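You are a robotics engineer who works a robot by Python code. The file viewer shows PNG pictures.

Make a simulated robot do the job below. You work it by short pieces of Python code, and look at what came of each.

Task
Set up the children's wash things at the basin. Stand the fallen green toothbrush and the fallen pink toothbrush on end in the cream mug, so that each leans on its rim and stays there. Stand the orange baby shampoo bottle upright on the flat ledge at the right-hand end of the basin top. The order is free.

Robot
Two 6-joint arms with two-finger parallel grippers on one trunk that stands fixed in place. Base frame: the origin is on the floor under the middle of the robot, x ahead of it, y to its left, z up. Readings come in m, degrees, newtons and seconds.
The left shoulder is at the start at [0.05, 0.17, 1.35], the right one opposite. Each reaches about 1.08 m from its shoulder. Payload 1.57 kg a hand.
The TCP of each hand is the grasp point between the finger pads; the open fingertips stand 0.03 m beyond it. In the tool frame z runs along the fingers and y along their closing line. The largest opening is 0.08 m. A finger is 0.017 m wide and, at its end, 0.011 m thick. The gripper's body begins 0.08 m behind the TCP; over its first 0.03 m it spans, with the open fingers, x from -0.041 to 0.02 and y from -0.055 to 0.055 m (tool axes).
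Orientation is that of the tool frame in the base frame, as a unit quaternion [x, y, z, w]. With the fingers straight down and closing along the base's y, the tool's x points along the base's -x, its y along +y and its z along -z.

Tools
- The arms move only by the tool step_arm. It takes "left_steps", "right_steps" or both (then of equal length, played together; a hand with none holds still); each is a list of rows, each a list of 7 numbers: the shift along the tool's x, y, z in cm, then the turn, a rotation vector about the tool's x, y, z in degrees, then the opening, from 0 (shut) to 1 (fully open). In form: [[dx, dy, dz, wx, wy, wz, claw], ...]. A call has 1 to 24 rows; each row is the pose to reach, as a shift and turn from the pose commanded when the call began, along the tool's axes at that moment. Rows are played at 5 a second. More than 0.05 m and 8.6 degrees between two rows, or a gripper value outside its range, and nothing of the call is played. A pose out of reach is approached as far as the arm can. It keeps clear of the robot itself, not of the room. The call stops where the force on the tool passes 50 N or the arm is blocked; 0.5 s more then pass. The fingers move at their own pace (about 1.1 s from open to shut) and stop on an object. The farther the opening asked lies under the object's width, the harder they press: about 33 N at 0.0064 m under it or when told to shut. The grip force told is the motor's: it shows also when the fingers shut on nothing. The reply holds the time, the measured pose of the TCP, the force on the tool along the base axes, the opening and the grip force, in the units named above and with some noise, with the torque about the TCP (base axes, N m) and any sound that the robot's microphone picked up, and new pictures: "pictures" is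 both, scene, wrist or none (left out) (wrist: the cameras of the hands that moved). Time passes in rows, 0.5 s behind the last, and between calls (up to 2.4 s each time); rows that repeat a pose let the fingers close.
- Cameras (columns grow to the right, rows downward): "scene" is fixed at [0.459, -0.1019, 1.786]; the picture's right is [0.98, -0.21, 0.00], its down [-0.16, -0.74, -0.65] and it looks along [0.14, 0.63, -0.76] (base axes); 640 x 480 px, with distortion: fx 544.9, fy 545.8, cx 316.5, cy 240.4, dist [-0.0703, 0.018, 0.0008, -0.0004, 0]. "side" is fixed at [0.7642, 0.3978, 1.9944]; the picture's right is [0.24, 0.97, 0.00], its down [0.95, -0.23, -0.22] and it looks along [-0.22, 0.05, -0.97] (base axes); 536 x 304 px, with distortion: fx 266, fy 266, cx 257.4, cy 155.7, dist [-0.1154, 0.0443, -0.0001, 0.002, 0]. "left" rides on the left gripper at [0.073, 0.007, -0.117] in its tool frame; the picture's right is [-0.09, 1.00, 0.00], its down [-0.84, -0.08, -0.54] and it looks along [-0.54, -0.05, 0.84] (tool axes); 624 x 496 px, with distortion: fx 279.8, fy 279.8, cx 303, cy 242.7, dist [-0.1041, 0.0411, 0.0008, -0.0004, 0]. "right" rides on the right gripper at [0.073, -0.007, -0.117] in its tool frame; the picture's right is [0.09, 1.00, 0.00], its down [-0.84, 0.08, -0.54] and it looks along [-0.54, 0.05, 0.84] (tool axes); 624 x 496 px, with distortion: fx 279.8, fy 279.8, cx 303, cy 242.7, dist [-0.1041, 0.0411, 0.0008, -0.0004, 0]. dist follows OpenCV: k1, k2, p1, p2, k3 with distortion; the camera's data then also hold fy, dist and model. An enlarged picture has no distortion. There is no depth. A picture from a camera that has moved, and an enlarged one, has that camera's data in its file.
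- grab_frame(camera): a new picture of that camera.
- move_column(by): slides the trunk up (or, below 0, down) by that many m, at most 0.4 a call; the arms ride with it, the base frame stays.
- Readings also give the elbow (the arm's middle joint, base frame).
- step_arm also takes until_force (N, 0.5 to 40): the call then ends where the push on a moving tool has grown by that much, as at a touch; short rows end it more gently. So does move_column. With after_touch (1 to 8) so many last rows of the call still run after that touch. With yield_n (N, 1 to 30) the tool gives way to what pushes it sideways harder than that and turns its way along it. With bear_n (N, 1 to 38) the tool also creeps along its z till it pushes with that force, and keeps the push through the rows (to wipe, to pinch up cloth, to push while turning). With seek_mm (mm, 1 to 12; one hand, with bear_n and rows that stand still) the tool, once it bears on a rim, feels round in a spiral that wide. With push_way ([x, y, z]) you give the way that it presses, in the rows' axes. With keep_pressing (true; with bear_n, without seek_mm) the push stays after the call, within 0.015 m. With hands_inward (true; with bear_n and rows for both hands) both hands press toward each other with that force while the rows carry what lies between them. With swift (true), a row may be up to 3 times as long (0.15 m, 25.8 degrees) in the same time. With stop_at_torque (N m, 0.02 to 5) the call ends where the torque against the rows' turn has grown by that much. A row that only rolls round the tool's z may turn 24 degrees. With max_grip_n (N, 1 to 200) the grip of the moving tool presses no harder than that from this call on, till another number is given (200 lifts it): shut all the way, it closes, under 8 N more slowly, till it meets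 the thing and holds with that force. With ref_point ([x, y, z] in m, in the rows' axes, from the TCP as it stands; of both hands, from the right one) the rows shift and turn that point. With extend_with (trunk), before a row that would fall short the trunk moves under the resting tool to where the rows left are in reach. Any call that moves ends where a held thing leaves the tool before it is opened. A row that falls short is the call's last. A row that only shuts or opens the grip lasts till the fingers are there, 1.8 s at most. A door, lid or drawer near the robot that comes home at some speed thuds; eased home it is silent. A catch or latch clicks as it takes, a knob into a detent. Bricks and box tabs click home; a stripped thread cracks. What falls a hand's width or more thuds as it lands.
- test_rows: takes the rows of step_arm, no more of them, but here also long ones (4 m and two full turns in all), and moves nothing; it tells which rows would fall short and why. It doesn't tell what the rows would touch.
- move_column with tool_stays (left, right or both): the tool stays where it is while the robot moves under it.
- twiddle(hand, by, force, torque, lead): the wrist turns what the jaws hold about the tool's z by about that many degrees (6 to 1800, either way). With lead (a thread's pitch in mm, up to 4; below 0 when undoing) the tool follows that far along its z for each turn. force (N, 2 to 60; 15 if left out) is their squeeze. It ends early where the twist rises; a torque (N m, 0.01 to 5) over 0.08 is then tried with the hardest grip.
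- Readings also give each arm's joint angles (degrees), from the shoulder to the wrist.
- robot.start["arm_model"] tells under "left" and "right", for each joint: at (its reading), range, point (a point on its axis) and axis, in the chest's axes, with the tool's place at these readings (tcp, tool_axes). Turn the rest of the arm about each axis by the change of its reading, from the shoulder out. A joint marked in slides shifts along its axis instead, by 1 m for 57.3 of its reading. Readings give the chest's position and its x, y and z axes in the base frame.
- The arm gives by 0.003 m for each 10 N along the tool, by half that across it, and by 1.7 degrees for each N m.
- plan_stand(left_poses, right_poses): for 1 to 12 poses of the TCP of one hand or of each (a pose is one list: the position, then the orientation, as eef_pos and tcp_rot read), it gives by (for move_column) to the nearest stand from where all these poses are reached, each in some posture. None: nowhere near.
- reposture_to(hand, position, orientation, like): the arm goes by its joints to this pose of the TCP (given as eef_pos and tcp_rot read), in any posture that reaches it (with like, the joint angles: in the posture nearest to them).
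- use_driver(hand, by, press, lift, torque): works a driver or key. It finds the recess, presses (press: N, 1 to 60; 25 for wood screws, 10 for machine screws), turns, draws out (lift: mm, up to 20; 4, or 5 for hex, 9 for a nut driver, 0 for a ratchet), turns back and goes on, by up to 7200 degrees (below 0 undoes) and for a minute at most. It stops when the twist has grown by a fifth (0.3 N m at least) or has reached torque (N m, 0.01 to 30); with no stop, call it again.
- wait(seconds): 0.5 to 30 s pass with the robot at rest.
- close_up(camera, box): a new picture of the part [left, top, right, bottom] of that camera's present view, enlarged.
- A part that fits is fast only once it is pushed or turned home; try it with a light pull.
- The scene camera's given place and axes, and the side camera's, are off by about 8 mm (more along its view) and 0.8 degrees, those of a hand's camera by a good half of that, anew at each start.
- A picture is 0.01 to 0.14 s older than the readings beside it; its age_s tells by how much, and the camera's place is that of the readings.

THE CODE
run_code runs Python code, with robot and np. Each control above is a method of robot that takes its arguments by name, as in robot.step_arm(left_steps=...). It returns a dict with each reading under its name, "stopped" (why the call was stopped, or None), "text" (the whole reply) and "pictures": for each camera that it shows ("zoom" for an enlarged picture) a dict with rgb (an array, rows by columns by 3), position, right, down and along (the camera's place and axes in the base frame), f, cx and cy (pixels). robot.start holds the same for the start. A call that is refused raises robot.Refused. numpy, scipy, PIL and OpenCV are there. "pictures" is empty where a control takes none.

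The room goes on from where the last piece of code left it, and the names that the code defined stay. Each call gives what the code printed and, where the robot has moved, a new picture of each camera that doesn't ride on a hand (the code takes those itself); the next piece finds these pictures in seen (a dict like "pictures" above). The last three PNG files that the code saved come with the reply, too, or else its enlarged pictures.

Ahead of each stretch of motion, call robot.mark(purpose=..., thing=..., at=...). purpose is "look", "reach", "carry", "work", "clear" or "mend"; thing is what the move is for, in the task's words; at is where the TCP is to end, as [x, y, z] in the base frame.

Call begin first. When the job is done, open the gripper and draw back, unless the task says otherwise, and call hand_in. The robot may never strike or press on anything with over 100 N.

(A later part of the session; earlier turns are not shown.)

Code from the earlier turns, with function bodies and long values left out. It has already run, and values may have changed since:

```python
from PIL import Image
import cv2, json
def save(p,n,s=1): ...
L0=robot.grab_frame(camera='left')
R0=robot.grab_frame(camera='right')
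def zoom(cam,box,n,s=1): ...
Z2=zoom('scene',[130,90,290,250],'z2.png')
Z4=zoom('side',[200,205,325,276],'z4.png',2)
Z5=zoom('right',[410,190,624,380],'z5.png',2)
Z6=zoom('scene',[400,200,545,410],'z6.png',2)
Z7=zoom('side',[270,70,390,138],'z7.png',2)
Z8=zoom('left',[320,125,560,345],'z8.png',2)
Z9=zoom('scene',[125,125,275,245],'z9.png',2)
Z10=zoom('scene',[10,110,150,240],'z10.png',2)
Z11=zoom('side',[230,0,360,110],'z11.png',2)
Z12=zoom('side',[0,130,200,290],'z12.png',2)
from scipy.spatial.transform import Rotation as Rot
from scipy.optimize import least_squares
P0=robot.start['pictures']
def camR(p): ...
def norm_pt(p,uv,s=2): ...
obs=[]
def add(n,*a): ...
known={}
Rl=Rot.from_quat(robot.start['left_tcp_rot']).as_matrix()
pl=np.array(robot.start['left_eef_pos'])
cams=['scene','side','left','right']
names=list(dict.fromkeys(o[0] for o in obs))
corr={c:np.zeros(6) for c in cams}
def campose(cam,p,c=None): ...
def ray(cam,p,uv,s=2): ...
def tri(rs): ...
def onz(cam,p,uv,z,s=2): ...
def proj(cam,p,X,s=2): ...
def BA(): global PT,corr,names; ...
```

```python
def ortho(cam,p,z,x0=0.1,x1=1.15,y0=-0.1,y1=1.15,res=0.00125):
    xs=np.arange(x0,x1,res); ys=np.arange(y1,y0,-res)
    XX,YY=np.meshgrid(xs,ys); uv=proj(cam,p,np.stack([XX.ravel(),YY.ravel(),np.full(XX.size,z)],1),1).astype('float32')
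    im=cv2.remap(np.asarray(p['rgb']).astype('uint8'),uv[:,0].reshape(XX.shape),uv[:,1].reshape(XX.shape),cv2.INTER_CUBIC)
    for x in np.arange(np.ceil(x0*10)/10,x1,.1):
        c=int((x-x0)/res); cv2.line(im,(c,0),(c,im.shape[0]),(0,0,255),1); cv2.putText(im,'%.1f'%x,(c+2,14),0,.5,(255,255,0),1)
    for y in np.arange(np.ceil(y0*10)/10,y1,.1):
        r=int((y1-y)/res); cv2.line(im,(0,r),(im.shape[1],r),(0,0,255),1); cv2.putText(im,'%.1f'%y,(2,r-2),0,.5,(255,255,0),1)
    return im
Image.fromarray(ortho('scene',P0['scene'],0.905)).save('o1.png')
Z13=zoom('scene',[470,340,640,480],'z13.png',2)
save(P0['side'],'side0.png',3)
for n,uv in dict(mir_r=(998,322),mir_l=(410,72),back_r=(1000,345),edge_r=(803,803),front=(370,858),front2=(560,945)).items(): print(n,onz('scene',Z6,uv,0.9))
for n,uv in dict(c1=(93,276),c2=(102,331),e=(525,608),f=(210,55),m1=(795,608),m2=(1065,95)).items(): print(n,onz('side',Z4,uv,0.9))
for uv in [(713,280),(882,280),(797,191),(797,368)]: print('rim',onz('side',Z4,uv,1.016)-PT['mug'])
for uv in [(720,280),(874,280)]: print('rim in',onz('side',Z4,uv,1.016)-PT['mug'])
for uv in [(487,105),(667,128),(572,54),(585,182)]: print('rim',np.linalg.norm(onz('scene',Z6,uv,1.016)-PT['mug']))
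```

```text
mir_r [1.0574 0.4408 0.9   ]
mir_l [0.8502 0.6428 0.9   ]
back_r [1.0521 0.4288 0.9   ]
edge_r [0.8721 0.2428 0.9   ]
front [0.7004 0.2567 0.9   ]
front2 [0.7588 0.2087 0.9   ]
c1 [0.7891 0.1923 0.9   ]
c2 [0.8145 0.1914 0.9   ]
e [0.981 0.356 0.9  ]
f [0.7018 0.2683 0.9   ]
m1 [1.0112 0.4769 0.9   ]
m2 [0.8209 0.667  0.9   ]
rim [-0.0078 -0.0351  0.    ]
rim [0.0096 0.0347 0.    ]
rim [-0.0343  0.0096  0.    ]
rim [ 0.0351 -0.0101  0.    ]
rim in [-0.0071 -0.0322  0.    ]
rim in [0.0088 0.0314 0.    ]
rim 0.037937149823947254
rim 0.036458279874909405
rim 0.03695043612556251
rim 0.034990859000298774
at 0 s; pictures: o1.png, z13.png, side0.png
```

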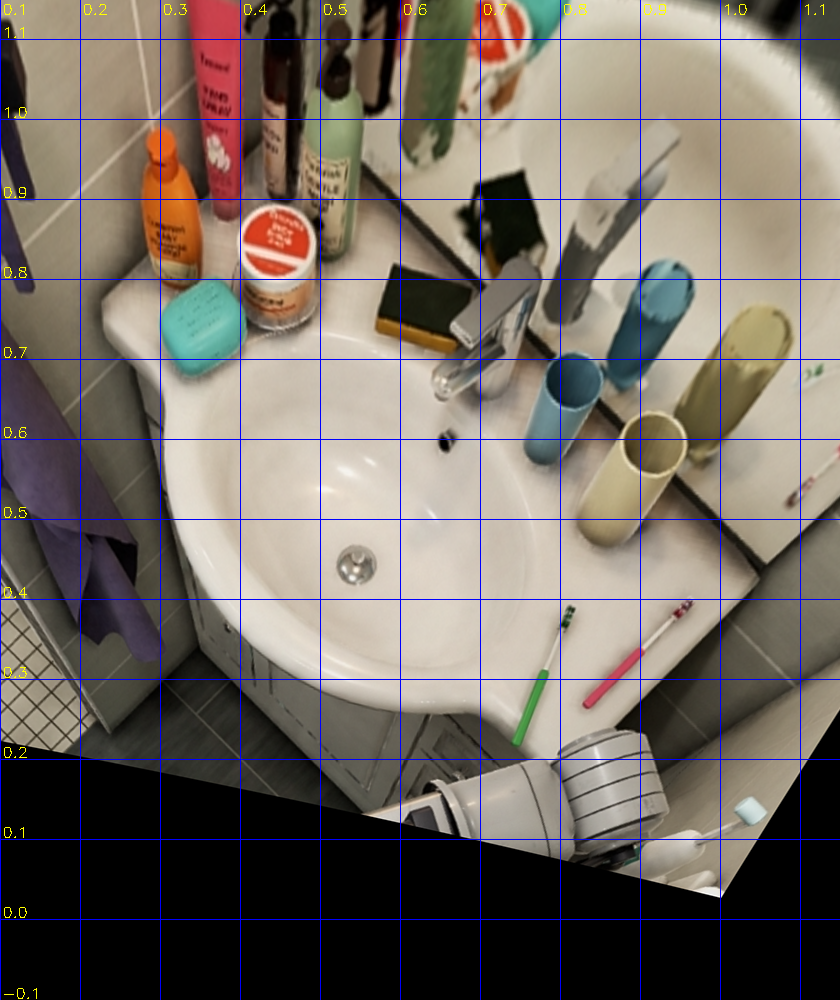

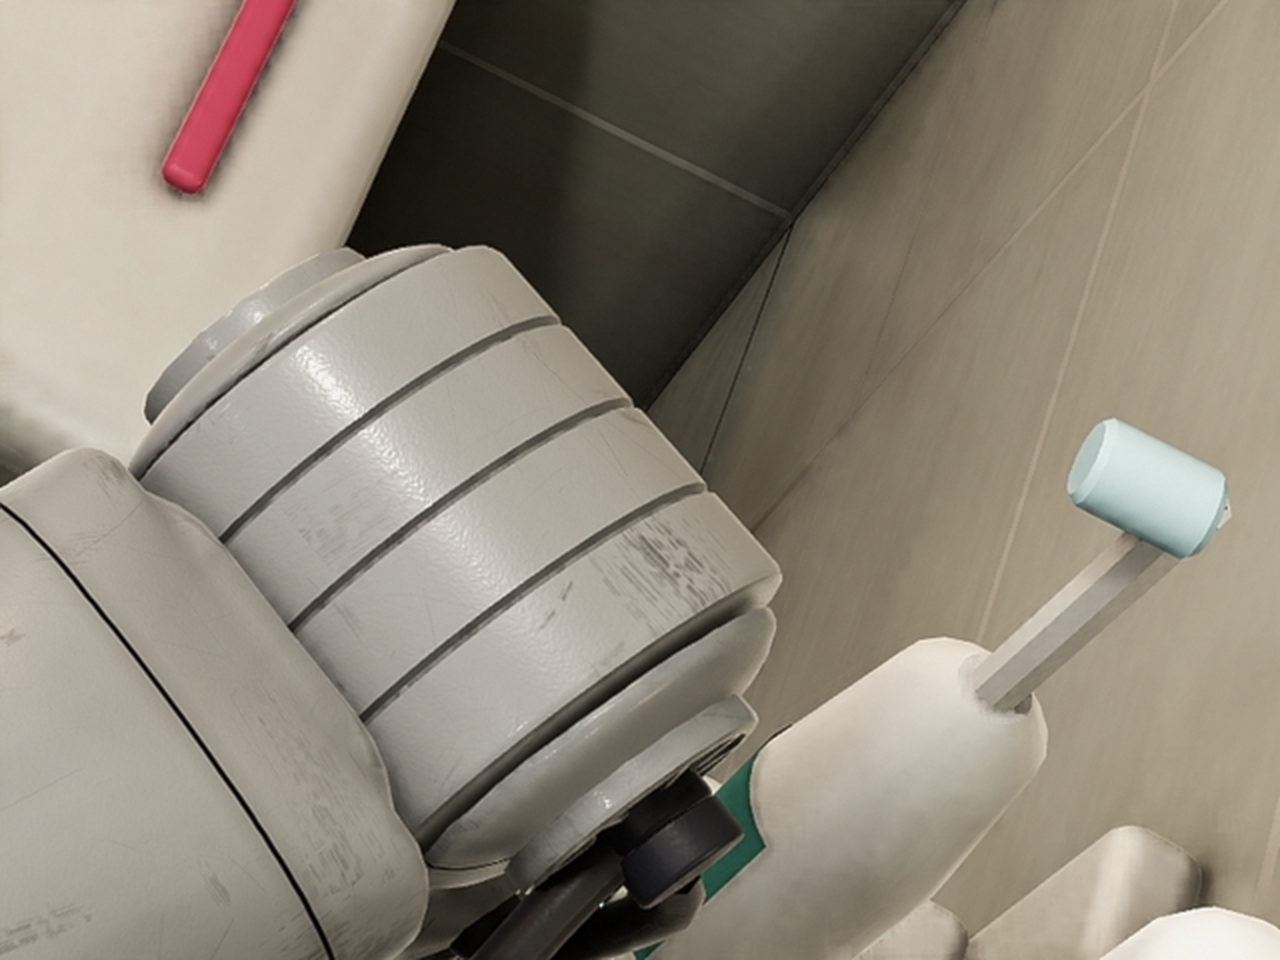

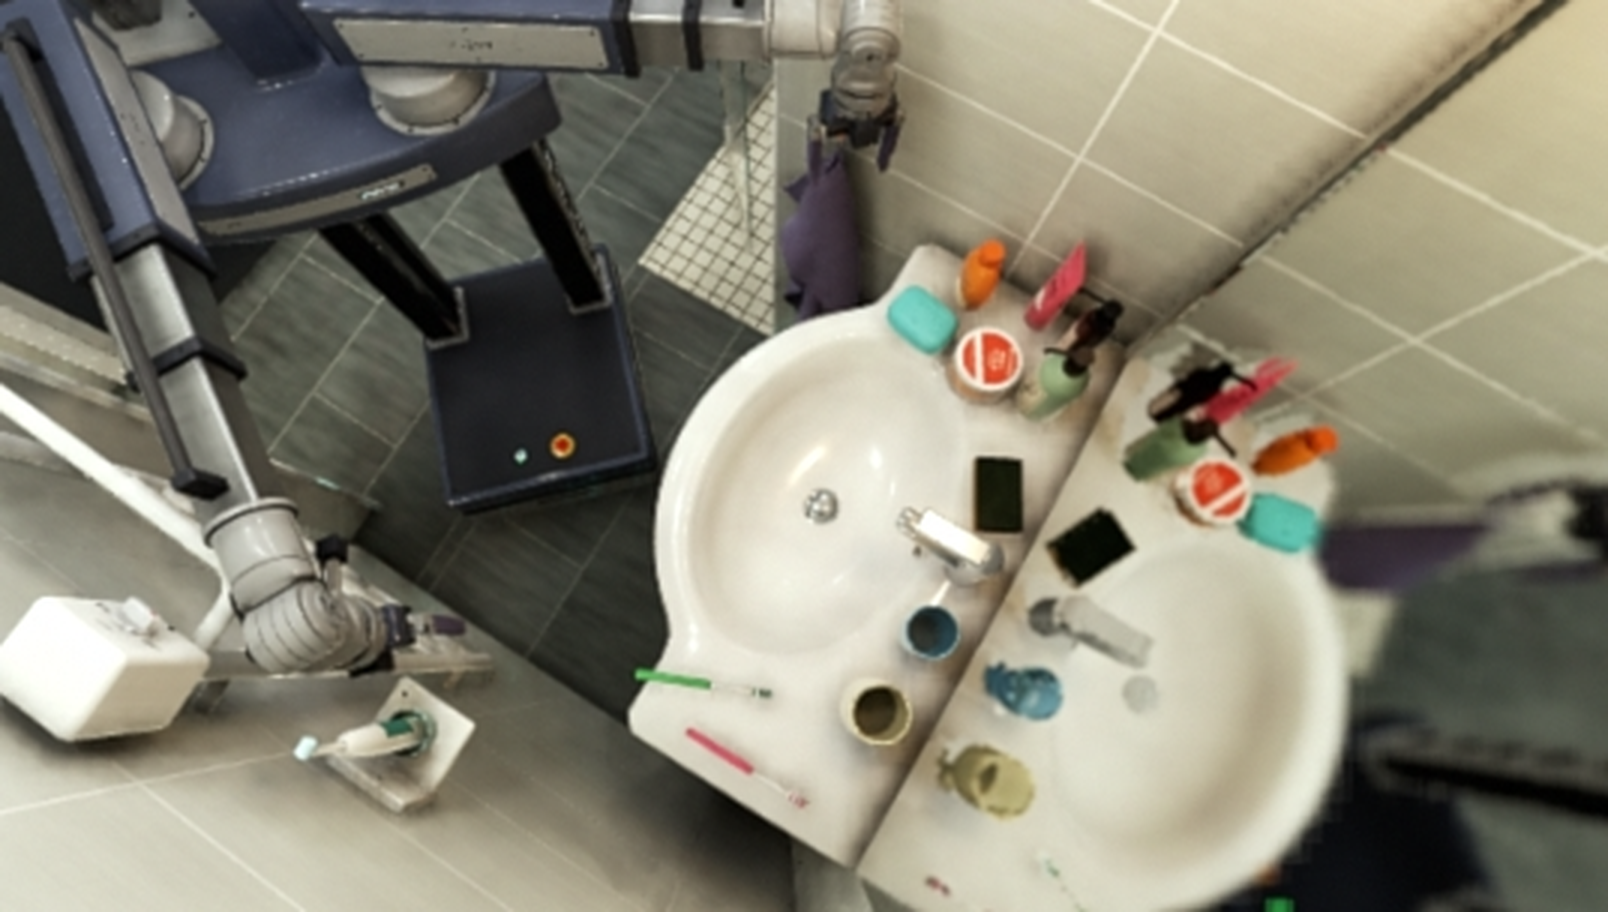

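```python
def T(**k):
    try:
        r=robot.test_rows(**k); print(r['text']); return r
    except robot.Refused as e: print('REF',e)
for dz in (2,5,10,20):
    print('dz',dz); T(left_steps=[[-20,-10,dz,0,0,0,1]])
print('both'); T(left_steps=[[-20,-10,20,0,0,0,1]],right_steps=[[10,0,20,0,0,0,1]])
print('pitch'); r=T(left_steps=[[-40,-10,0,0,-60,0,1]])
print(r.keys())
print(robot.plan_stand(left_poses=[[0.78,0.31,0.936,0,1,0,0]])['text'])
print(robot.plan_stand(left_poses=[[0.90,0.335,0.936,0,1,0,0]])['text'])
print(robot.plan_stand(left_poses=[[0.914,0.349,0.936,0,1,0,0]])['text'])
print(robot.plan_stand(right_poses=[[0.78,0.31,0.936,0,1,0,0]])['text'])
```

```text
dz 2
left hand would fall short: row 1 (row 1: the arm can't take that pose from this posture; short by 0.202 m and 0.0 degrees; no clear posture reaches the last pose from here; with extend_with the robot looks for a place from which the rows are in reach)
dz 5
left hand would fall short: row 1 (row 1: the arm can't take that pose from this posture; short by 0.218 m and 0.0 degrees; the last pose is in reach with the trunk moved by -0.05 m; with extend_with the robot looks for a place from which the rows are in reach)
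dz 10
left hand would fall short: row 1 (row 1: the arm can't take that pose from this posture; short by 0.242 m and 0.0 degrees; the last pose is in reach with the trunk moved by -0.1 m; with extend_with the robot looks for a place from which the rows are in reach)
dz 20
left hand would fall short: row 1 (row 1: the arm can't take that pose from this posture; short by 0.299 m and 0.0 degrees; the last pose is in reach with the trunk moved by -0.2 m; with extend_with the robot looks for a place from which the rows are in reach)
both
left hand would fall short: row 1 (row 1: the arm can't take that pose from this posture; short by 0.299 m and 0.0 degrees; the last pose is in reach with the trunk moved by -0.2 m; with extend_with the robot looks for a place from which the rows are in reach)
right hand would fall short: row 1 (row 1: the arm can't take that pose from this posture; short by 0.223 m and 0.0 degrees; the last pose is in reach with the trunk moved by -0.2 m; with extend_with the robot looks for a place from which the rows are in reach)
pitch
left hand would fall short: row 1 (row 1: the arm can't take that pose from this posture; short by 0.355 m and 52.0 degrees; no clear posture reaches the last pose from here; with extend_with the robot looks for a place from which the rows are in reach)
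dict_keys(['stopped', 'text', 'left hand would fall short', 'pictures'])
by: None
by: None
by: None
by: None
at 0 s; pictures: scene, side
```

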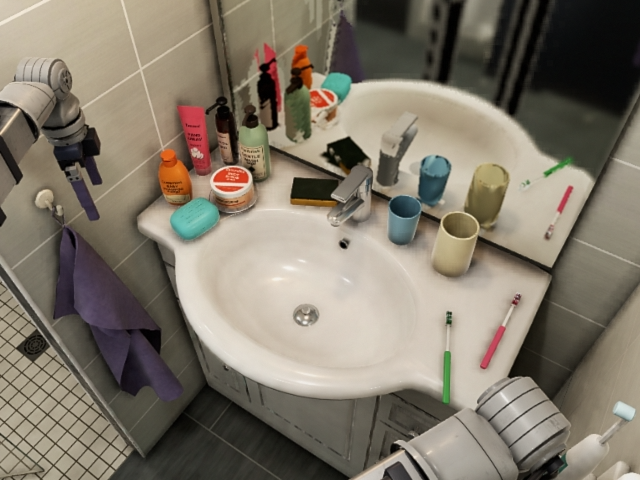

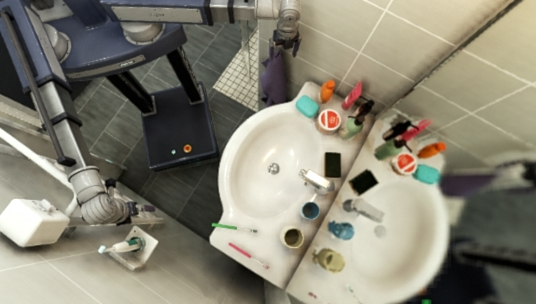

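```python
for dz in (0,0.3,0.6,1,2,3,4,-1,-2,-4):
    print('dz',dz,end=' '); T(left_steps=[[0,0,dz,0,0,0,1]])
print('flat'); T(left_steps=[[-20,-10,0,0,0,0,1]])
print('flat far'); T(left_steps=[[-57,-33,0,0,0,0,1]])
print('flat far'); T(left_steps=[[-57,-33,0,0,0,0,1],[-69.4,-30.3,0,0,0,0,1],[-70.8,-28.9,0,0,0,0,1],[-72,-28,0,0,0,0,1]])
print('both 2'); T(left_steps=[[0,0,2,0,0,0,1]],right_steps=[[0,0,2,0,0,0,1]])
for z in (1.129,1.079,1.029,0.979,0.929,0.93,0.94,0.95,0.96):
    print(z,robot.plan_stand(left_poses=[[0.78,0.31,z,0,1,0,0]])['text'])
import inspect
print([m for m in dir(robot) if not m.startswith('_')])
```

```text
dz 0 every row is in reach
dz 0.3 every row is in reach
dz 0.6 left hand would fall short: row 1 (row 1: the arm can't take that pose from this posture; short by 0.006 m and 0.0 degrees; no clear posture reaches the last pose from here; with extend_with the robot looks for a place from which the rows are in reach)
dz 1 left hand would fall short: row 1 (row 1: the arm can't take that pose from this posture; short by 0.01 m and 0.0 degrees; no clear posture reaches the last pose from here; with extend_with the robot looks for a place from which the rows are in reach)
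dz 2 left hand would fall short: row 1 (row 1: the arm can't take that pose from this posture; short by 0.02 m and 0.0 degrees; no clear posture reaches the last pose from here; with extend_with the robot looks for a place from which the rows are in reach)
dz 3 left hand would fall short: row 1 (row 1: the arm can't take that pose from this posture; short by 0.03 m and 0.0 degrees; no clear posture reaches the last pose from here; with extend_with the robot looks for a place from which the rows are in reach)
dz 4 left hand would fall short: row 1 (row 1: the arm can't take that pose from this posture; short by 0.039 m and 0.0 degrees; no clear posture reaches the last pose from here; with extend_with the robot looks for a place from which the rows are in reach)
dz -1 left hand would fall short: row 1 (row 1: the arm can't take that pose from this posture; short by 0.01 m and 0.0 degrees; no clear posture reaches the last pose from here; with extend_with the robot looks for a place from which the rows are in reach)
dz -2 left hand would fall short: row 1 (row 1: the arm can't take that pose from this posture; short by 0.02 m and 0.0 degrees; no clear posture reaches the last pose from here; with extend_with the robot looks for a place from which the rows are in reach)
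dz -4 left hand would fall short: row 1 (row 1: the arm can't take that pose from this posture; short by 0.041 m and 0.0 degrees; no clear posture reaches the last pose from here; with extend_with the robot looks for a place from which the rows are in reach)
flat
every row is in reach
flat far
every row is in reach
flat far
left hand would fall short: row 2, 3, 4 (row 2: the arm can't take that pose from this posture; short by 0.053 m and 0.0 degrees; no clear posture reaches the last pose from here; with extend_with the robot looks for a place from which the rows are in reach)
both 2
left hand would fall short: row 1 (row 1: the arm can't take that pose from this posture; short by 0.02 m and 0.0 degrees; no clear posture reaches the last pose from here; with extend_with the robot looks for a place from which the rows are in reach)
right hand would fall short: row 1 (row 1: the arm can't take that pose from this posture; short by 0.02 m and 0.0 degrees; no clear posture reaches the last pose from here; with extend_with the robot looks for a place from which the rows are in reach)
1.129 by: 0.0
1.079 by: None
1.029 by: -0.1
0.979 by: None
0.929 by: -0.2
0.93 by: -0.2
0.94 by: None
0.95 by: None
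0.96 by: None
['Refused', 'start']
at 0 s; pictures: scene, side
```

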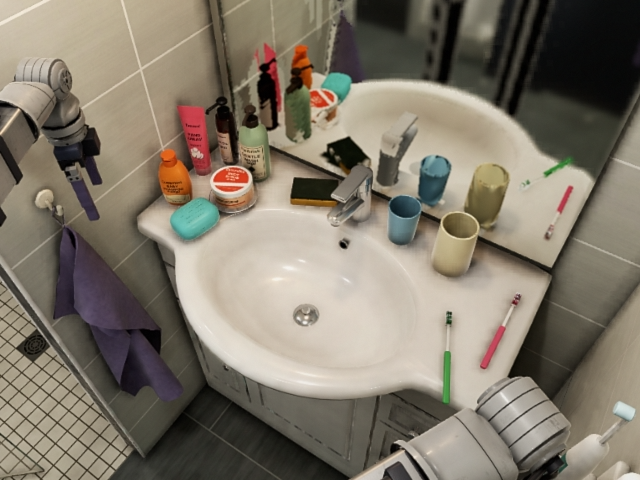

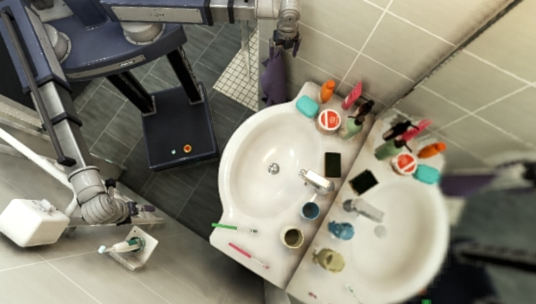

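```python
LW=0.22
SH={'left':np.array([0.05,0.17]),'right':np.array([0.05,-0.17])}
last=robot.start
RD=np.diag([-1.,1,-1])
def Rz(a): return Rot.from_euler('z',a,degrees=True).as_matrix()
def Ry(a): return Rot.from_euler('y',a,degrees=True).as_matrix()
def Rx(a): return Rot.from_euler('x',a,degrees=True).as_matrix()
def ori(az,th,roll=0): return Rz(az)@Ry(-th)@RD@Rz(roll)   # fingers tilt forward (toward az) by th
def meas(h,r=None):
    r=last if r is None else r
    return np.array(r[h+'_eef_pos']),Rot.from_quat(r[h+'_tcp_rot']).as_matrix()
def rows_from(p0,R0,poses):
    return [[*map(float,100*R0.T@(p-p0)),*map(float,np.degrees(Rot.from_matrix(R0.T@R).as_rotvec())),float(g)] for p,R,g in poses]
def ik(h,p,R):
    w=p-LW*R[:,2]; d=w[:2]-SH[h]; yaw=np.degrees(np.arctan2(d[1],d[0])); rad=np.hypot(*d)
    M=Rz(-yaw)@R; z=M[:,2]
    pitch=-np.degrees(np.arccos(z[0])); r1=np.degrees(np.arctan2(z[1],-z[2]))
    B=Rx(r1)@Ry(-(90+pitch))@RD; N=B.T@M; r2=np.degrees(np.arctan2(N[1,0],N[0,0]))
    return np.array([yaw,rad,w[2],r1,pitch,r2])
for h in ('left','right'): print(ik(h,*meas(h)))
p0,_=meas('left')
ps=[(np.array([0.05+r*np.cos(.2),0.17+r*np.sin(.2),p0[2]]),RD,1) for r in np.arange(.78,.901,.01)]
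T(left_steps=rows_from(p0,RD,ps))
p0,_=meas('right')
ps=[(np.array([0.05+r*np.cos(.3),-0.17+r*np.sin(.3),p0[2]]),RD,1) for r in np.arange(.5,.379,-.01)]
T(right_steps=rows_from(p0,RD,ps))
ps=[(np.array([0.05+r*np.cos(.5),-0.17+r*np.sin(.5),p0[2]]),RD,1) for r in np.arange(.78,.901,.01)]
T(right_steps=rows_from(p0,RD,ps))
```

```text
[ 71.5341   0.4939   1.3493   0.0364 -90.2536  71.6488]
[ 17.4484   0.6337   1.3495   0.     -90.      17.4484]
left hand would fall short: row 11, 12, 13 (row 11: joint 2, 3 at its end (1 is at the shoulder); short by 0.006 m and 0.0 degrees; no clear posture reaches the last pose from here; with extend_with the robot looks for a place from which the rows are in reach)
right hand would fall short: row 11, 12, 13 (row 11: joint 2, 3 at its end (1 is at the shoulder); short by 0.007 m and 0.0 degrees; no clear posture reaches the last pose from here; with extend_with the robot looks for a place from which the rows are in reach)
right hand would fall short: row 11, 12, 13 (row 11: joint 2, 3 at its end (1 is at the shoulder); short by 0.008 m and 0.0 degrees; no clear posture reaches the last pose from here; with extend_with the robot looks for a place from which the rows are in reach)
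at 0 s; pictures: scene, side
```

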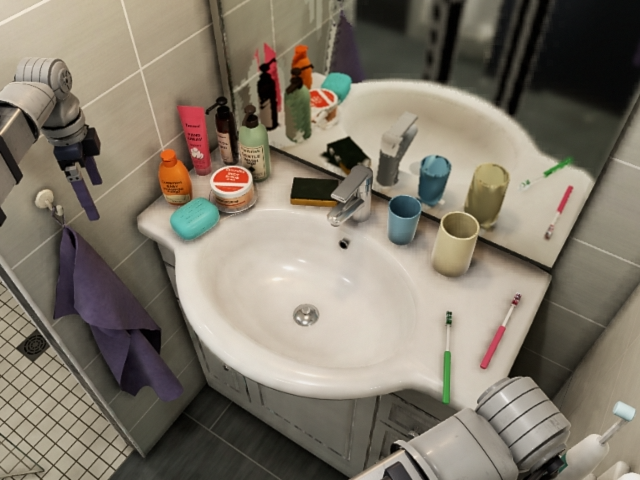

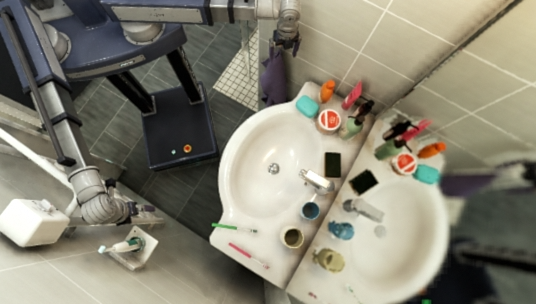

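```python
def ok(**k): return 'every row' in robot.test_rows(**k)['text']
for d in ((0,0),(-57,-33),(-57,0),(-25,-45),(-69.4,-30.3)):
    print(d,[round(float(dz),1) for dz in np.arange(-1,1.01,.2) if ok(left_steps=[[d[0],d[1],float(dz),0,0,0,1]])])
def uv_(p): return np.array([(p[0]-p[1])/2**.5,(p[0]+p[1])/2**.5,p[2]])
x,e=tri([ray('right',R0['pictures']['right'],(368,150),1.5),ray('side',Z12,(727,333))]); print('radiator',x,uv_(x),e)
print('glass foot',onz('side',Z11,(292,468),0.02),'shower corner',onz('side',Z11,(96,492),0.0))
print('plate corner',onz('side',P0['side'],(555,90),1.24,3),onz('side',P0['side'],(400,160),1.24,3))
def ease(n):
    t=np.arange(1,n+1)/n; a=.22
    v=np.minimum(1,np.minimum((t-.5/n)/a,(1-t+.5/n)/a)); s=np.cumsum(v); return s/s[-1]
def wpath(w0,o0,w1,o1,g0,g1,n,ctrl=None,so=None):
    # wrist on a level curve; o=(az,tilt,roll)
    out=[]; w0=np.array(w0,float); w1=np.array([w1[0],w1[1],w0[2]]); c=(w0+w1)/2 if ctrl is None else np.array([ctrl[0],ctrl[1],w0[2]])
    for s in ease(n):
        w=(1-s)**2*w0+2*s*(1-s)*c+s*s*w1; q=s if so is None else so(s)
        R=ori(*(np.array(o0)*(1-q)+np.array(o1)*q)); out.append((w+LW*R[:,2],R,g0+(g1-g0)*s))
    return out
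gd=PT['g_h']-PT['g_end']; gaz=np.degrees(np.arctan2(gd[1],gd[0])); gd=np.array([np.cos(np.radians(gaz)),np.sin(np.radians(gaz)),0])
G=PT['g_j']+0.024*gd; print(gaz,G)
pl0=np.array([0.2055,0.6368,1.1298]); pr0=np.array([0.655,0.0197,1.1295])
PL=wpath(pl0+[0,0,LW],(0,0,0),G,(gaz,0,0),1,.4,20)
PR=wpath(pr0+[0,0,LW],(0,0,0),(0.47,-0.038),(0,0,0),1,1,20)
rl=rows_from(pl0,RD,PL); rr=rows_from(pr0,RD,PR)
print(np.abs(np.diff(np.array(rl),axis=0)).max(0)); print(ik('left',*PL[-1][:2]),min(ik('left',*p[:2])[1] for p in PL))
T(left_steps=rl,right_steps=rr)
```

```text
(0, 0) [-0.2, -0.0, 0.2]
(-57, -33) [-0.0, 0.2]
(-57, 0) [-0.2, -0.0, 0.2]
(-25, -45) []
(-69.4, -30.3) [0.2]
radiator [ 0.6565 -0.1111  0.5256] [0.5428 0.3856 0.5256] [4.0, 4.0]
glass foot [-0.3057  0.6005  0.02  ] shower corner [-0.3507  0.2936  0.    ]
plate corner [0.1017 0.3054 1.24  ] [0.1452 0.1202 1.24  ]
68.43654929135613 [0.788  0.3308 0.9123]
[3.7252 1.9571 0.     0.     0.     4.3768 0.0384]
[ 12.2904   0.7553   1.3498   0.     -90.     -56.1462] 0.4855706363838853
every row is in reach
at 0 s; pictures: scene, side
```

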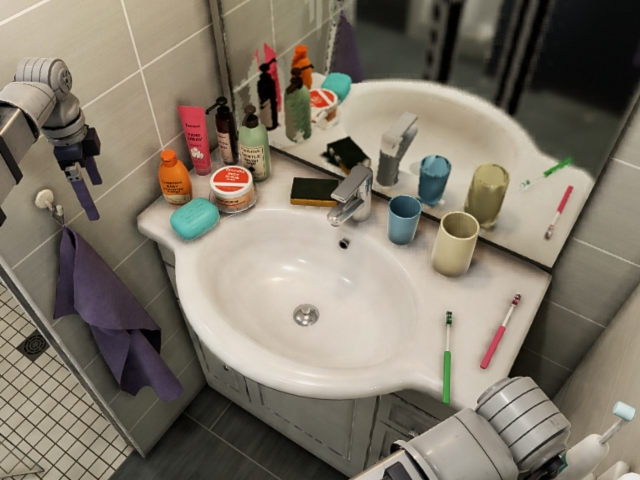

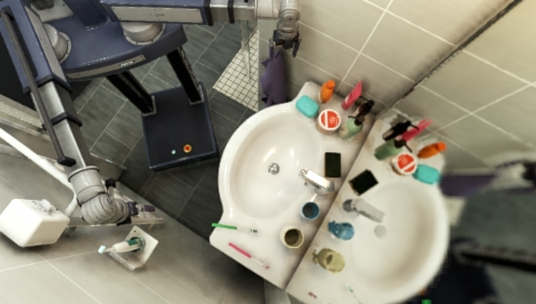

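```python
Rc0=Rx(-0.1)@RD
CMD={'left':[pl0.copy(),Rc0.copy(),1.0],'right':[pr0.copy(),Rc0.copy(),1.0]}
def show(r,hs=('left',)):
    print('t',r.get('time_s'),'stopped',r['stopped'],'chest',r.get('chest position'))
    for h in hs: print(h,r[h+'_eef_pos'],r[h+'_tcp_rot'],'F',r[h+'_wrist_force'],'w',r[h+'_width'],'gf',r[h+'_grip_force'],'q',r[h+'_joint angles'],'cmd',CMD[h][0])
    for k in r:
        if k not in robot.start: print(k,r[k])
def play(left=None,right=None,**k):
    global last
    a={}
    if left: a['left_steps']=rows_from(*CMD['left'][:2],left)
    if right: a['right_steps']=rows_from(*CMD['right'][:2],right)
    t=robot.test_rows(**a)['text']
    if 'every row' not in t: raise Exception(t)
    last=robot.step_arm(**a,**k)
    if left: CMD['left']=[left[-1][0].copy(),left[-1][1].copy(),left[-1][2]]
    if right: CMD['right']=[right[-1][0].copy(),right[-1][1].copy(),right[-1][2]]
    show(last,[h for h,x in (('left',left),('right',right)) if x]); return last
def col(by,**k):
    global last
    z0=last['chest position'][2]; last=robot.move_column(by=float(by),**k)
    d=by if last['stopped'] is None else last['chest position'][2]-z0
    for h in CMD: CMD[h][0]=CMD[h][0]+[0,0,d]
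    show(last); return last
robot.mark(purpose='reach',thing='green toothbrush',at=[float(G[0]),float(G[1]),0.936])
r=play(PL,PR,pictures='wrist')
print(r['text'])
W1=r['pictures']['left']; save(W1,'w1.png',1.5); save(r['pictures']['right'],'w1r.png',1.5)
print(proj('left',W1,np.array([PT[n] for n in ('g_end','g_j','g_h','p_end','p_j','p_h','mug')]),1))
```

```text
t 5.0 stopped None chest [0.0012, 0.0004, 1.3501]
left [0.7889, 0.3309, 1.1287] [-0.561, 0.828, -0.001, -0.002] F [-0.3, -0.7, 0.1] w 0.0333 gf 0.0 q [12.3, 0.0, 10.2, 10.2, 0.1, -90.2, 56.0] cmd [0.788  0.3308 1.1298]
right [0.4701, -0.0392, 1.1291] [0.0, 1.0, 0.0, 0.0] F [-0.7, 0.4, 0.4] w 0.0797 gf 0.1 q [-17.4, 0.0, 0.3, 2.0, -0.1, -90.0, 17.4] cmd [ 0.47   -0.038   1.1295]
left joints allow a turn about the tool's z of [220.0, -110.0]
right joints allow a turn about the tool's z of [150.0, -190.0]
time_s: 5.0
left_eef_pos: [0.7889, 0.3309, 1.1287]
left_tcp_rot: [-0.561, 0.828, -0.001, -0.002]
left_wrist_force: [-0.3, -0.7, 0.1]
left_torque: [-0.01, -0.02, -0.01]
left_width: 0.0333
left_grip_force: 0.0
left_joint angles: [12.3, 0.0, 10.2, 10.2, 0.1, -90.2, 56.0]
left_elbow: [0.6943, 0.3101, 1.3485]
right_eef_pos: [0.4701, -0.0392, 1.1291]
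right_tcp_rot: [0.0, 1.0, 0.0, 0.0]
right_wrist_force: [-0.7, 0.4, 0.4]
right_torque: [0.01, 0.01, 0.0]
right_width: 0.0797
right_grip_force: 0.1
right_joint angles: [-17.4, 0.0, 0.3, 2.0, -0.1, -90.0, 17.4]
right_elbow: [0.3759, -0.0669, 1.351]
left joints allow a turn about the tool's z of: [220.0, -110.0]
right joints allow a turn about the tool's z of: [150.0, -190.0]
trunk travel left (down, up): [-0.855, 0.115]
chest position: [0.0012, 0.0004, 1.3501]
chest axes: [[1.0, 0.0, -0.0005], [0.0, 1.0, -0.0004], [0.0005, 0.0004, 1.0]]
[[287.738   13.5776]
 [298.6361 119.579 ]
 [303.0052 165.694 ]
 [240.5483 104.5638]
 [224.4579 185.3035]
 [218.3591 219.8877]
 [313.8662 320.3388]]
at 5 s; pictures: scene, side, w1.png, w1r.png
```

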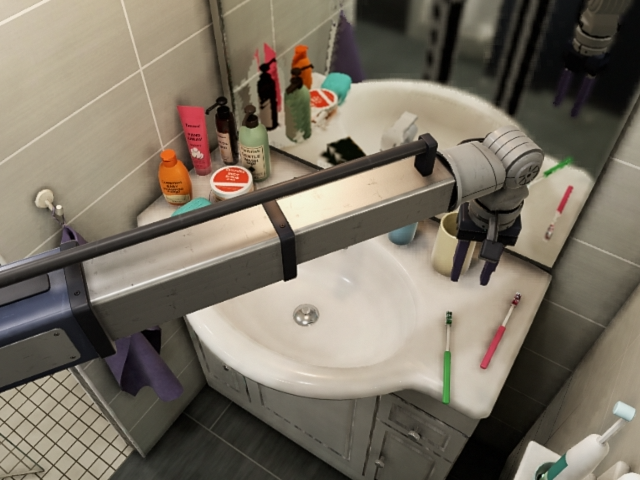

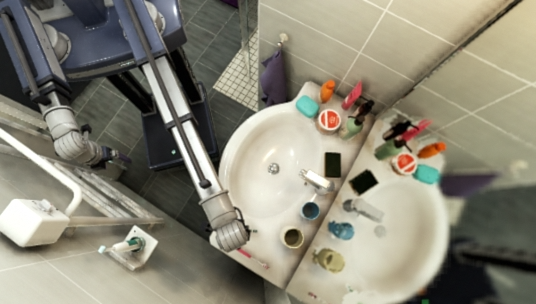

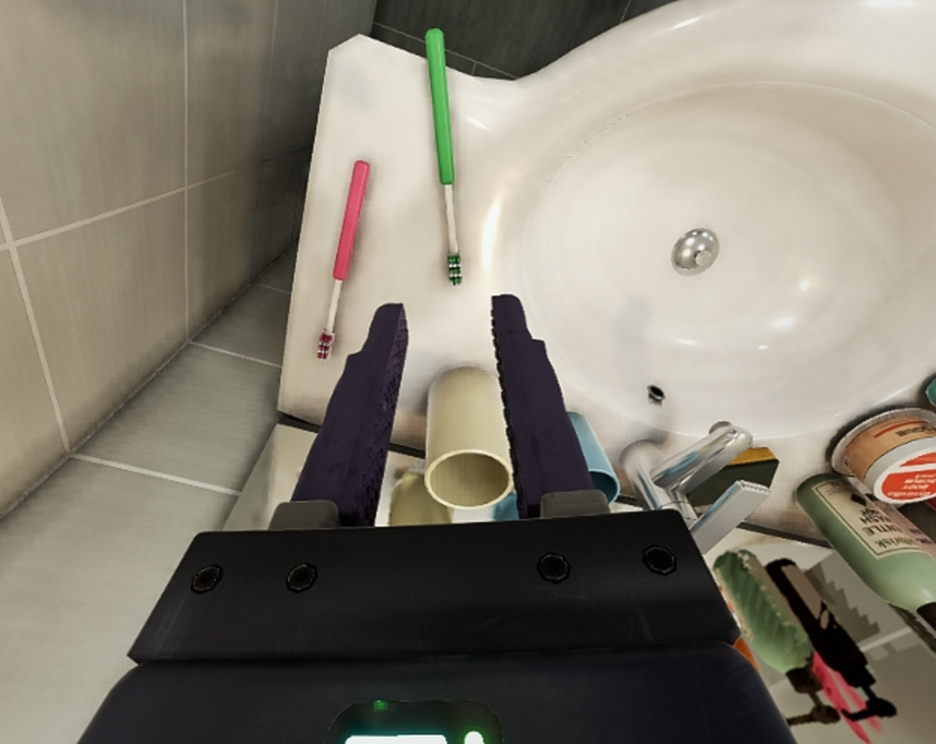

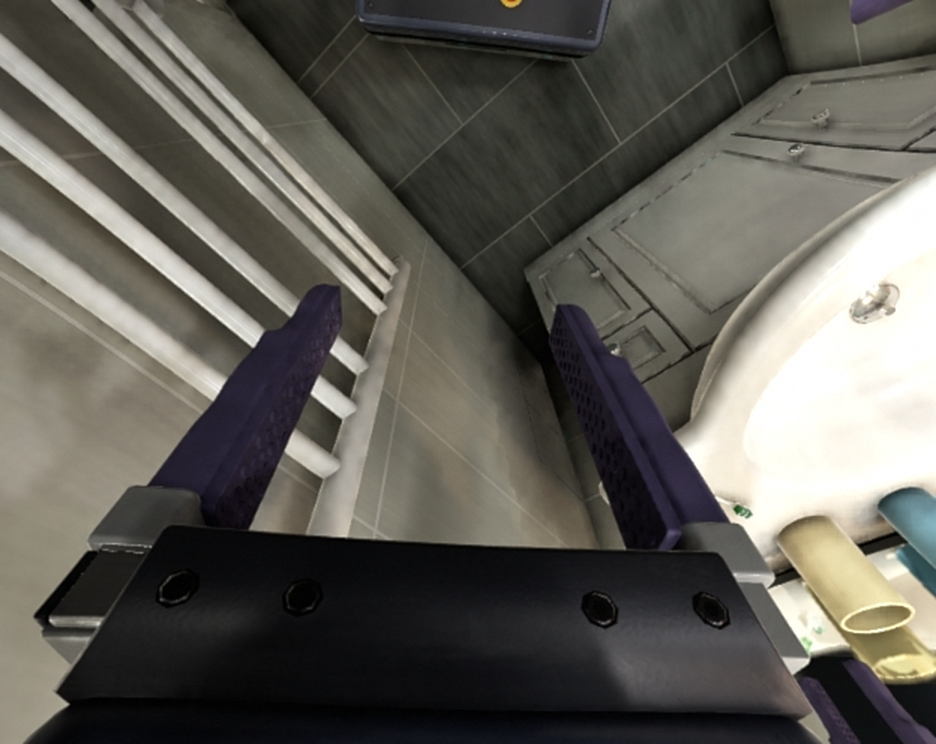

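```python
Z14=zoom('left',[180,5,420,255],'z14.png',2)
Z15=zoom('left',[230,180,420,350],'z15.png',2)
Z16=zoom('scene',[420,220,540,310],'z16.png',2)
st1=last
```

```text
at 5 s; pictures: z14.png, z15.png, z16.png
```

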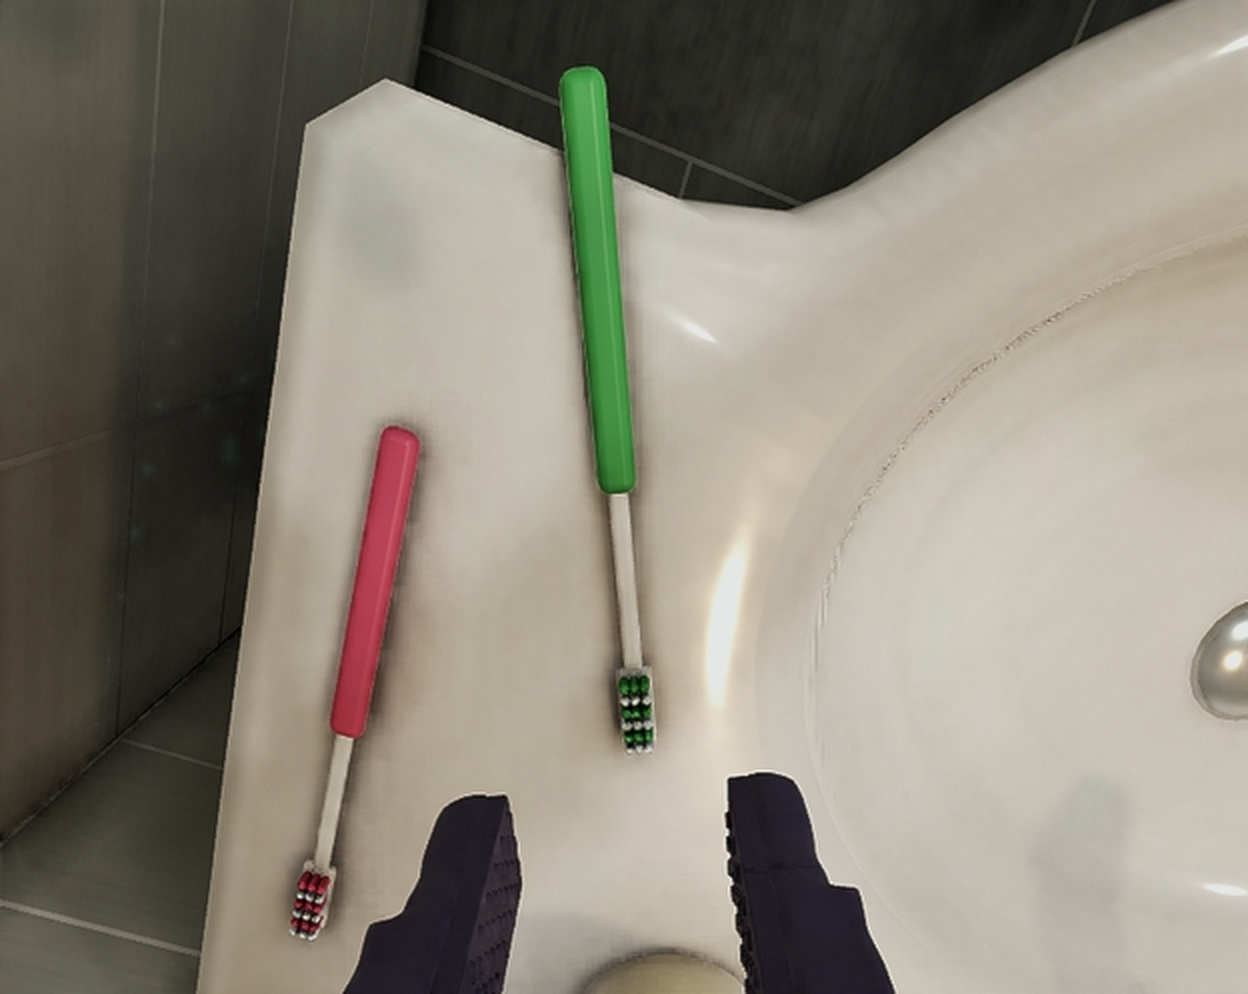

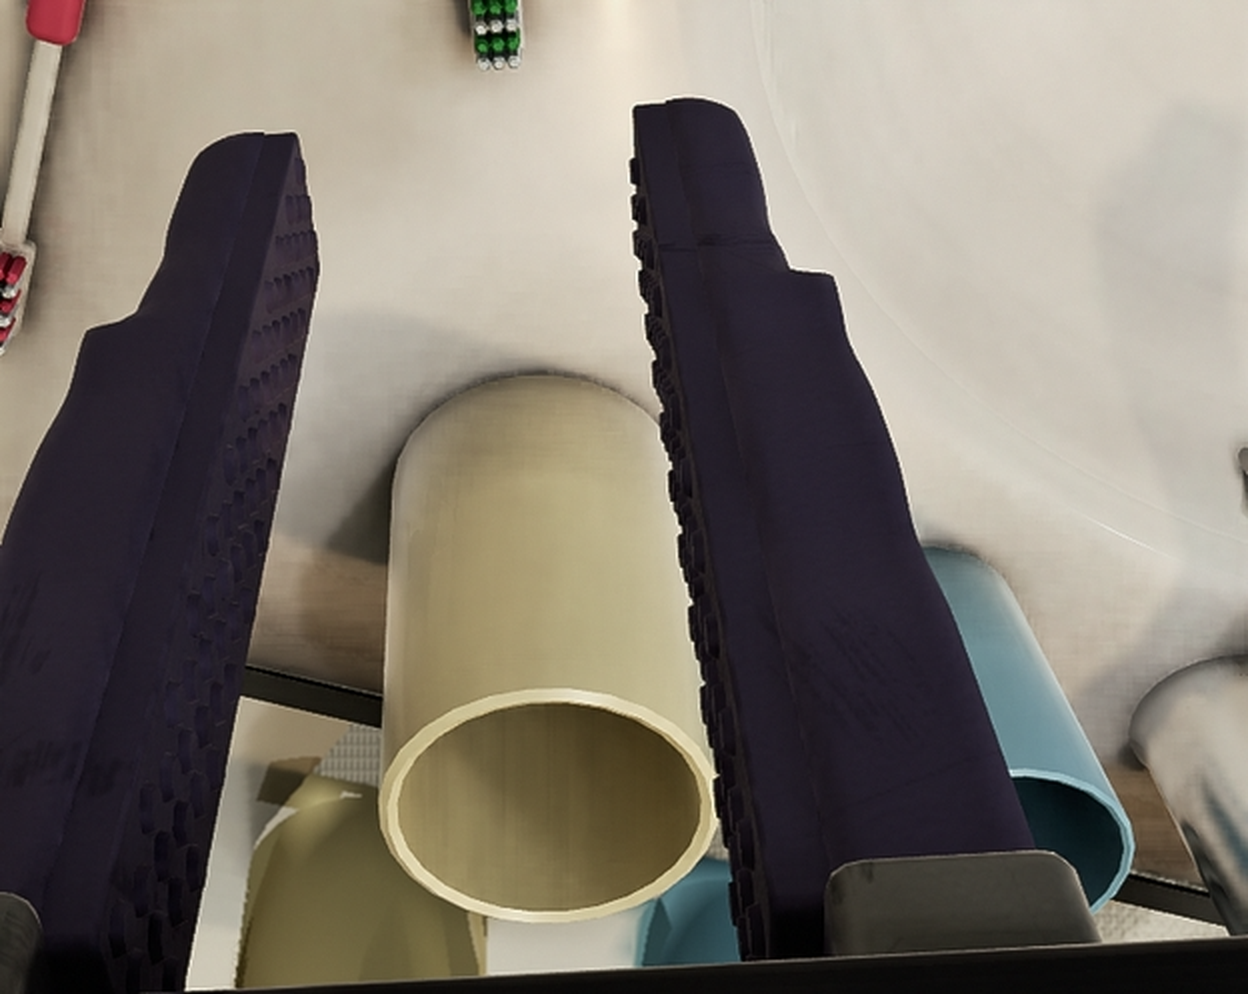

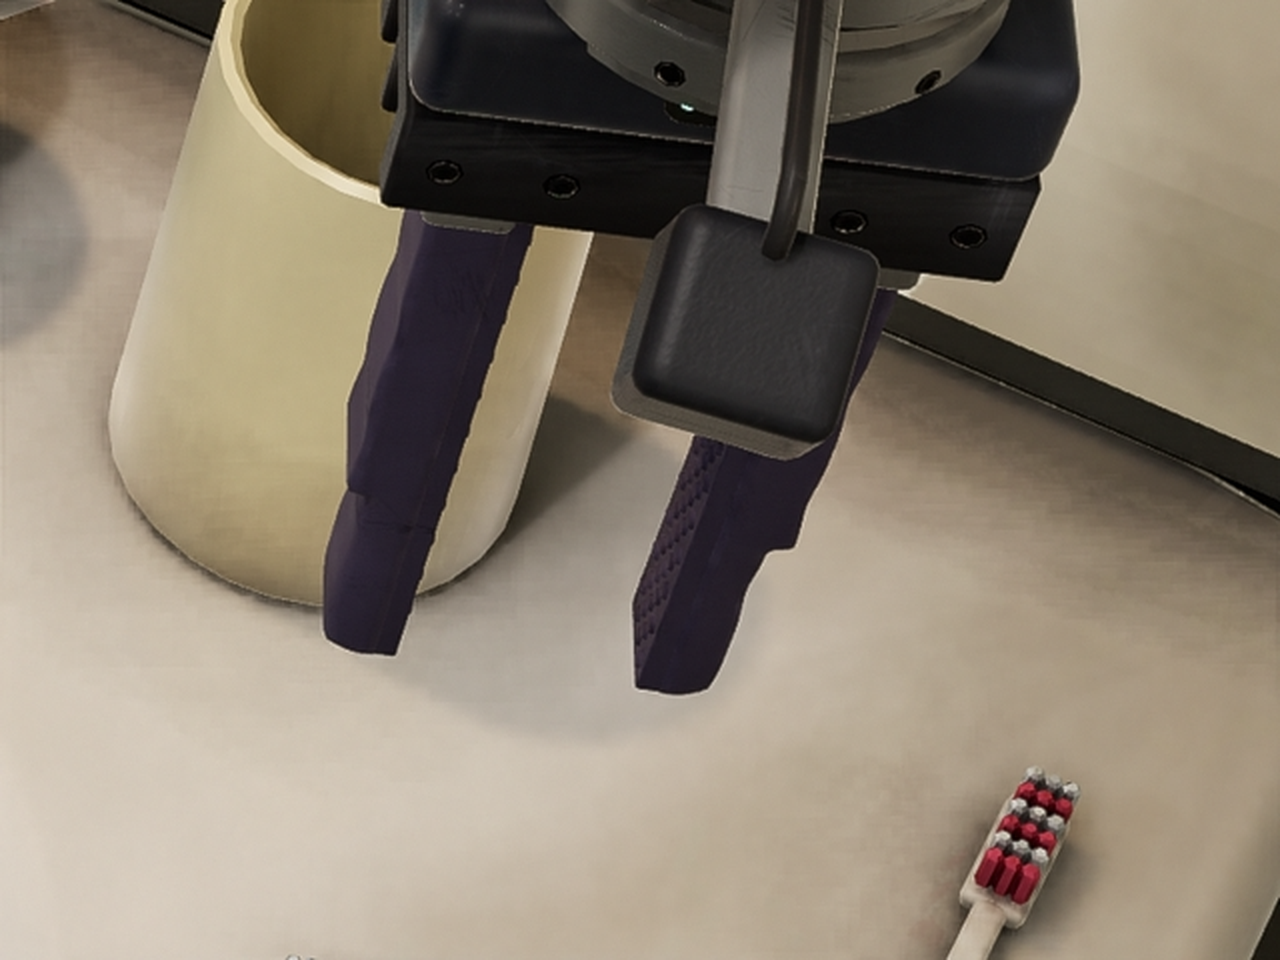

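```python
add('g_end',('left',Z14,(582,69))); add('g_j',('left',Z14,(619,493))); add('g_h',('left',Z14,(632,668))); add('g_tip',('left',Z14,(639,748)))
add('p_end',('left',Z14,(400,430))); add('p_j',('left',Z14,(344,737))); add('p_h',('left',Z14,(322,866))); add('p_tip',('left',Z14,(303,935)))
add('mug',('left',Z15,(550,800)))
p,R=meas('left',st1)
known['f1+']=p+R@[0.0075,0.017,0.03]; known['f1-']=p+R@[0.0075,-0.017,0.03]
add('f1+',('left',Z15,(635,106)),('scene',Z16,(396,655)))
add('f1-',('left',Z15,(296,133)),('scene',Z16,(638,688)))
obs=[o for o in obs if o[0] not in('soap4','drain')]
BA()
```

```text
scene [ 4.0954  4.6817 -7.2422] [-0.2361 -0.8352  0.0968]
side [-0.9826  0.2407  1.478 ] [0.4534 0.1319 0.1439]
left [ 3.0135  1.8869 -6.6984] [0.0548 0.1187 0.0846]
right [3.273  1.6382 0.7308] [-0.0384  0.1046  0.0113]
g_end [0.7442 0.2175 0.9064] [0.9, 1.0, 1.4, 1.1] [1.2 1.3 2.6]
g_j [0.7811 0.3111 0.908 ] [0.7, 0.3, 0.5, 0.4] [1.2 1.3 2.6]
g_h [0.8017 0.362  0.9062] [0.9, 0.2, 0.1, 0.8] [1.2 1.4 2.6]
p_end [0.8318 0.2666 0.9047] [0.5, 0.7, 0.2, 0.1] [1.3 1.3 2.6]
p_j [0.902  0.3377 0.9085] [0.1, 0.4, 0.3, 0.2] [1.5 1.5 2.7]
p_h [0.9397 0.3758 0.9069] [0.3, 0.4, 0.2, 0.4] [1.6 1.6 2.8]
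g_tip [0.8114 0.3862 0.9159] [0.7, 0.3, 0.2, 0.9] [1.2 1.5 2.6]
p_tip [0.958  0.3939 0.9177] [0.2, 0.1, 0.1, 0.3] [1.6 1.6 2.7]
mug [0.8617 0.5082 1.0115] [0.2, 0.8, 0.4] [1.2 1.7 2.4]
cap [0.3248 0.8117 1.0376] [0.6, 0.6, 0.4] [1.  1.2 1.9]
cornerA [0.2216 0.7866 0.8905] [0.6, 1.7, 2.1] [1.3 1.5 2.8]
soap3 [0.3342 0.7041 0.9458] [3.6, 0.8, 1.2] [1.  1.2 2. ]
tileX [0.3074 0.8772 1.0041] [0.0, 0.0] [1.3 2.3 2.9]
tileX2 [0.3084 0.8768 1.2047] [0.0, 0.1] [1.8 2.7 3.1]
hooktip [0.1363 0.6423 1.094 ] [0.4, 0.4] [1.1 1.2 1.9]
estop [0.1984 0.0485 0.2543] [1.5, 0.7] [3.9 5.2 9.6]
holderled [0.712  0.0003 1.1238] [0.6, 0.3] [2.1 1.8 3.1]
holder_c1 [ 0.6939 -0.0005  1.115 ] [0.3, 0.2] [2.1 1.8 3.4]
holder_c2 [0.7601 0.0676 1.1173] [0.2, 0.1] [2.  1.6 2.7]
etb_head [0.7496 0.0133 1.3462] [0.2, 0.2] [1.9 1.7 2.7]
tube_top_r [0.4136 0.8893 1.0859] [1.4, 1.2] [1.3 2.2 2.8]
tube_top_l [0.3576 0.9089 1.0858] [0.3, 0.2] [1.2 2.3 2.8]
Lf+ [0.2058 0.6783 1.0992] [3.6, 1.1] [1.1 1.2 1.3]
Lf- [0.2056 0.5901 1.0984] [2.3, 0.8] [1.1 1.1 1.3]
f1+ [0.7696 0.3302 1.0988] [0.2, 0.1] [1.  1.  1.3]
f1- [0.8022 0.317  1.0987] [0.2, 0.1] [1.  1.  1.3]
at 5 s; pictures: none, as the robot has not moved
```

```python
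col(-0.178)
st2=last
Z17=zoom('left',[230,110,380,300],'z17.png',2)
Z18=zoom('scene',[400,290,500,365],'z18.png',2)
```

```text
t 7.6 stopped None chest [0.0008, 0.0015, 1.1715]
left [0.7895, 0.3309, 0.95] [-0.561, 0.828, -0.001, -0.002] F [1.0, 1.1, 0.0] w 0.0333 gf 0.1 q [12.3, 0.0, 10.2, 10.2, 0.1, -90.2, 56.0] cmd [0.788  0.3308 0.9518]
at 8 s; pictures: scene, side, z17.png, z18.png
```

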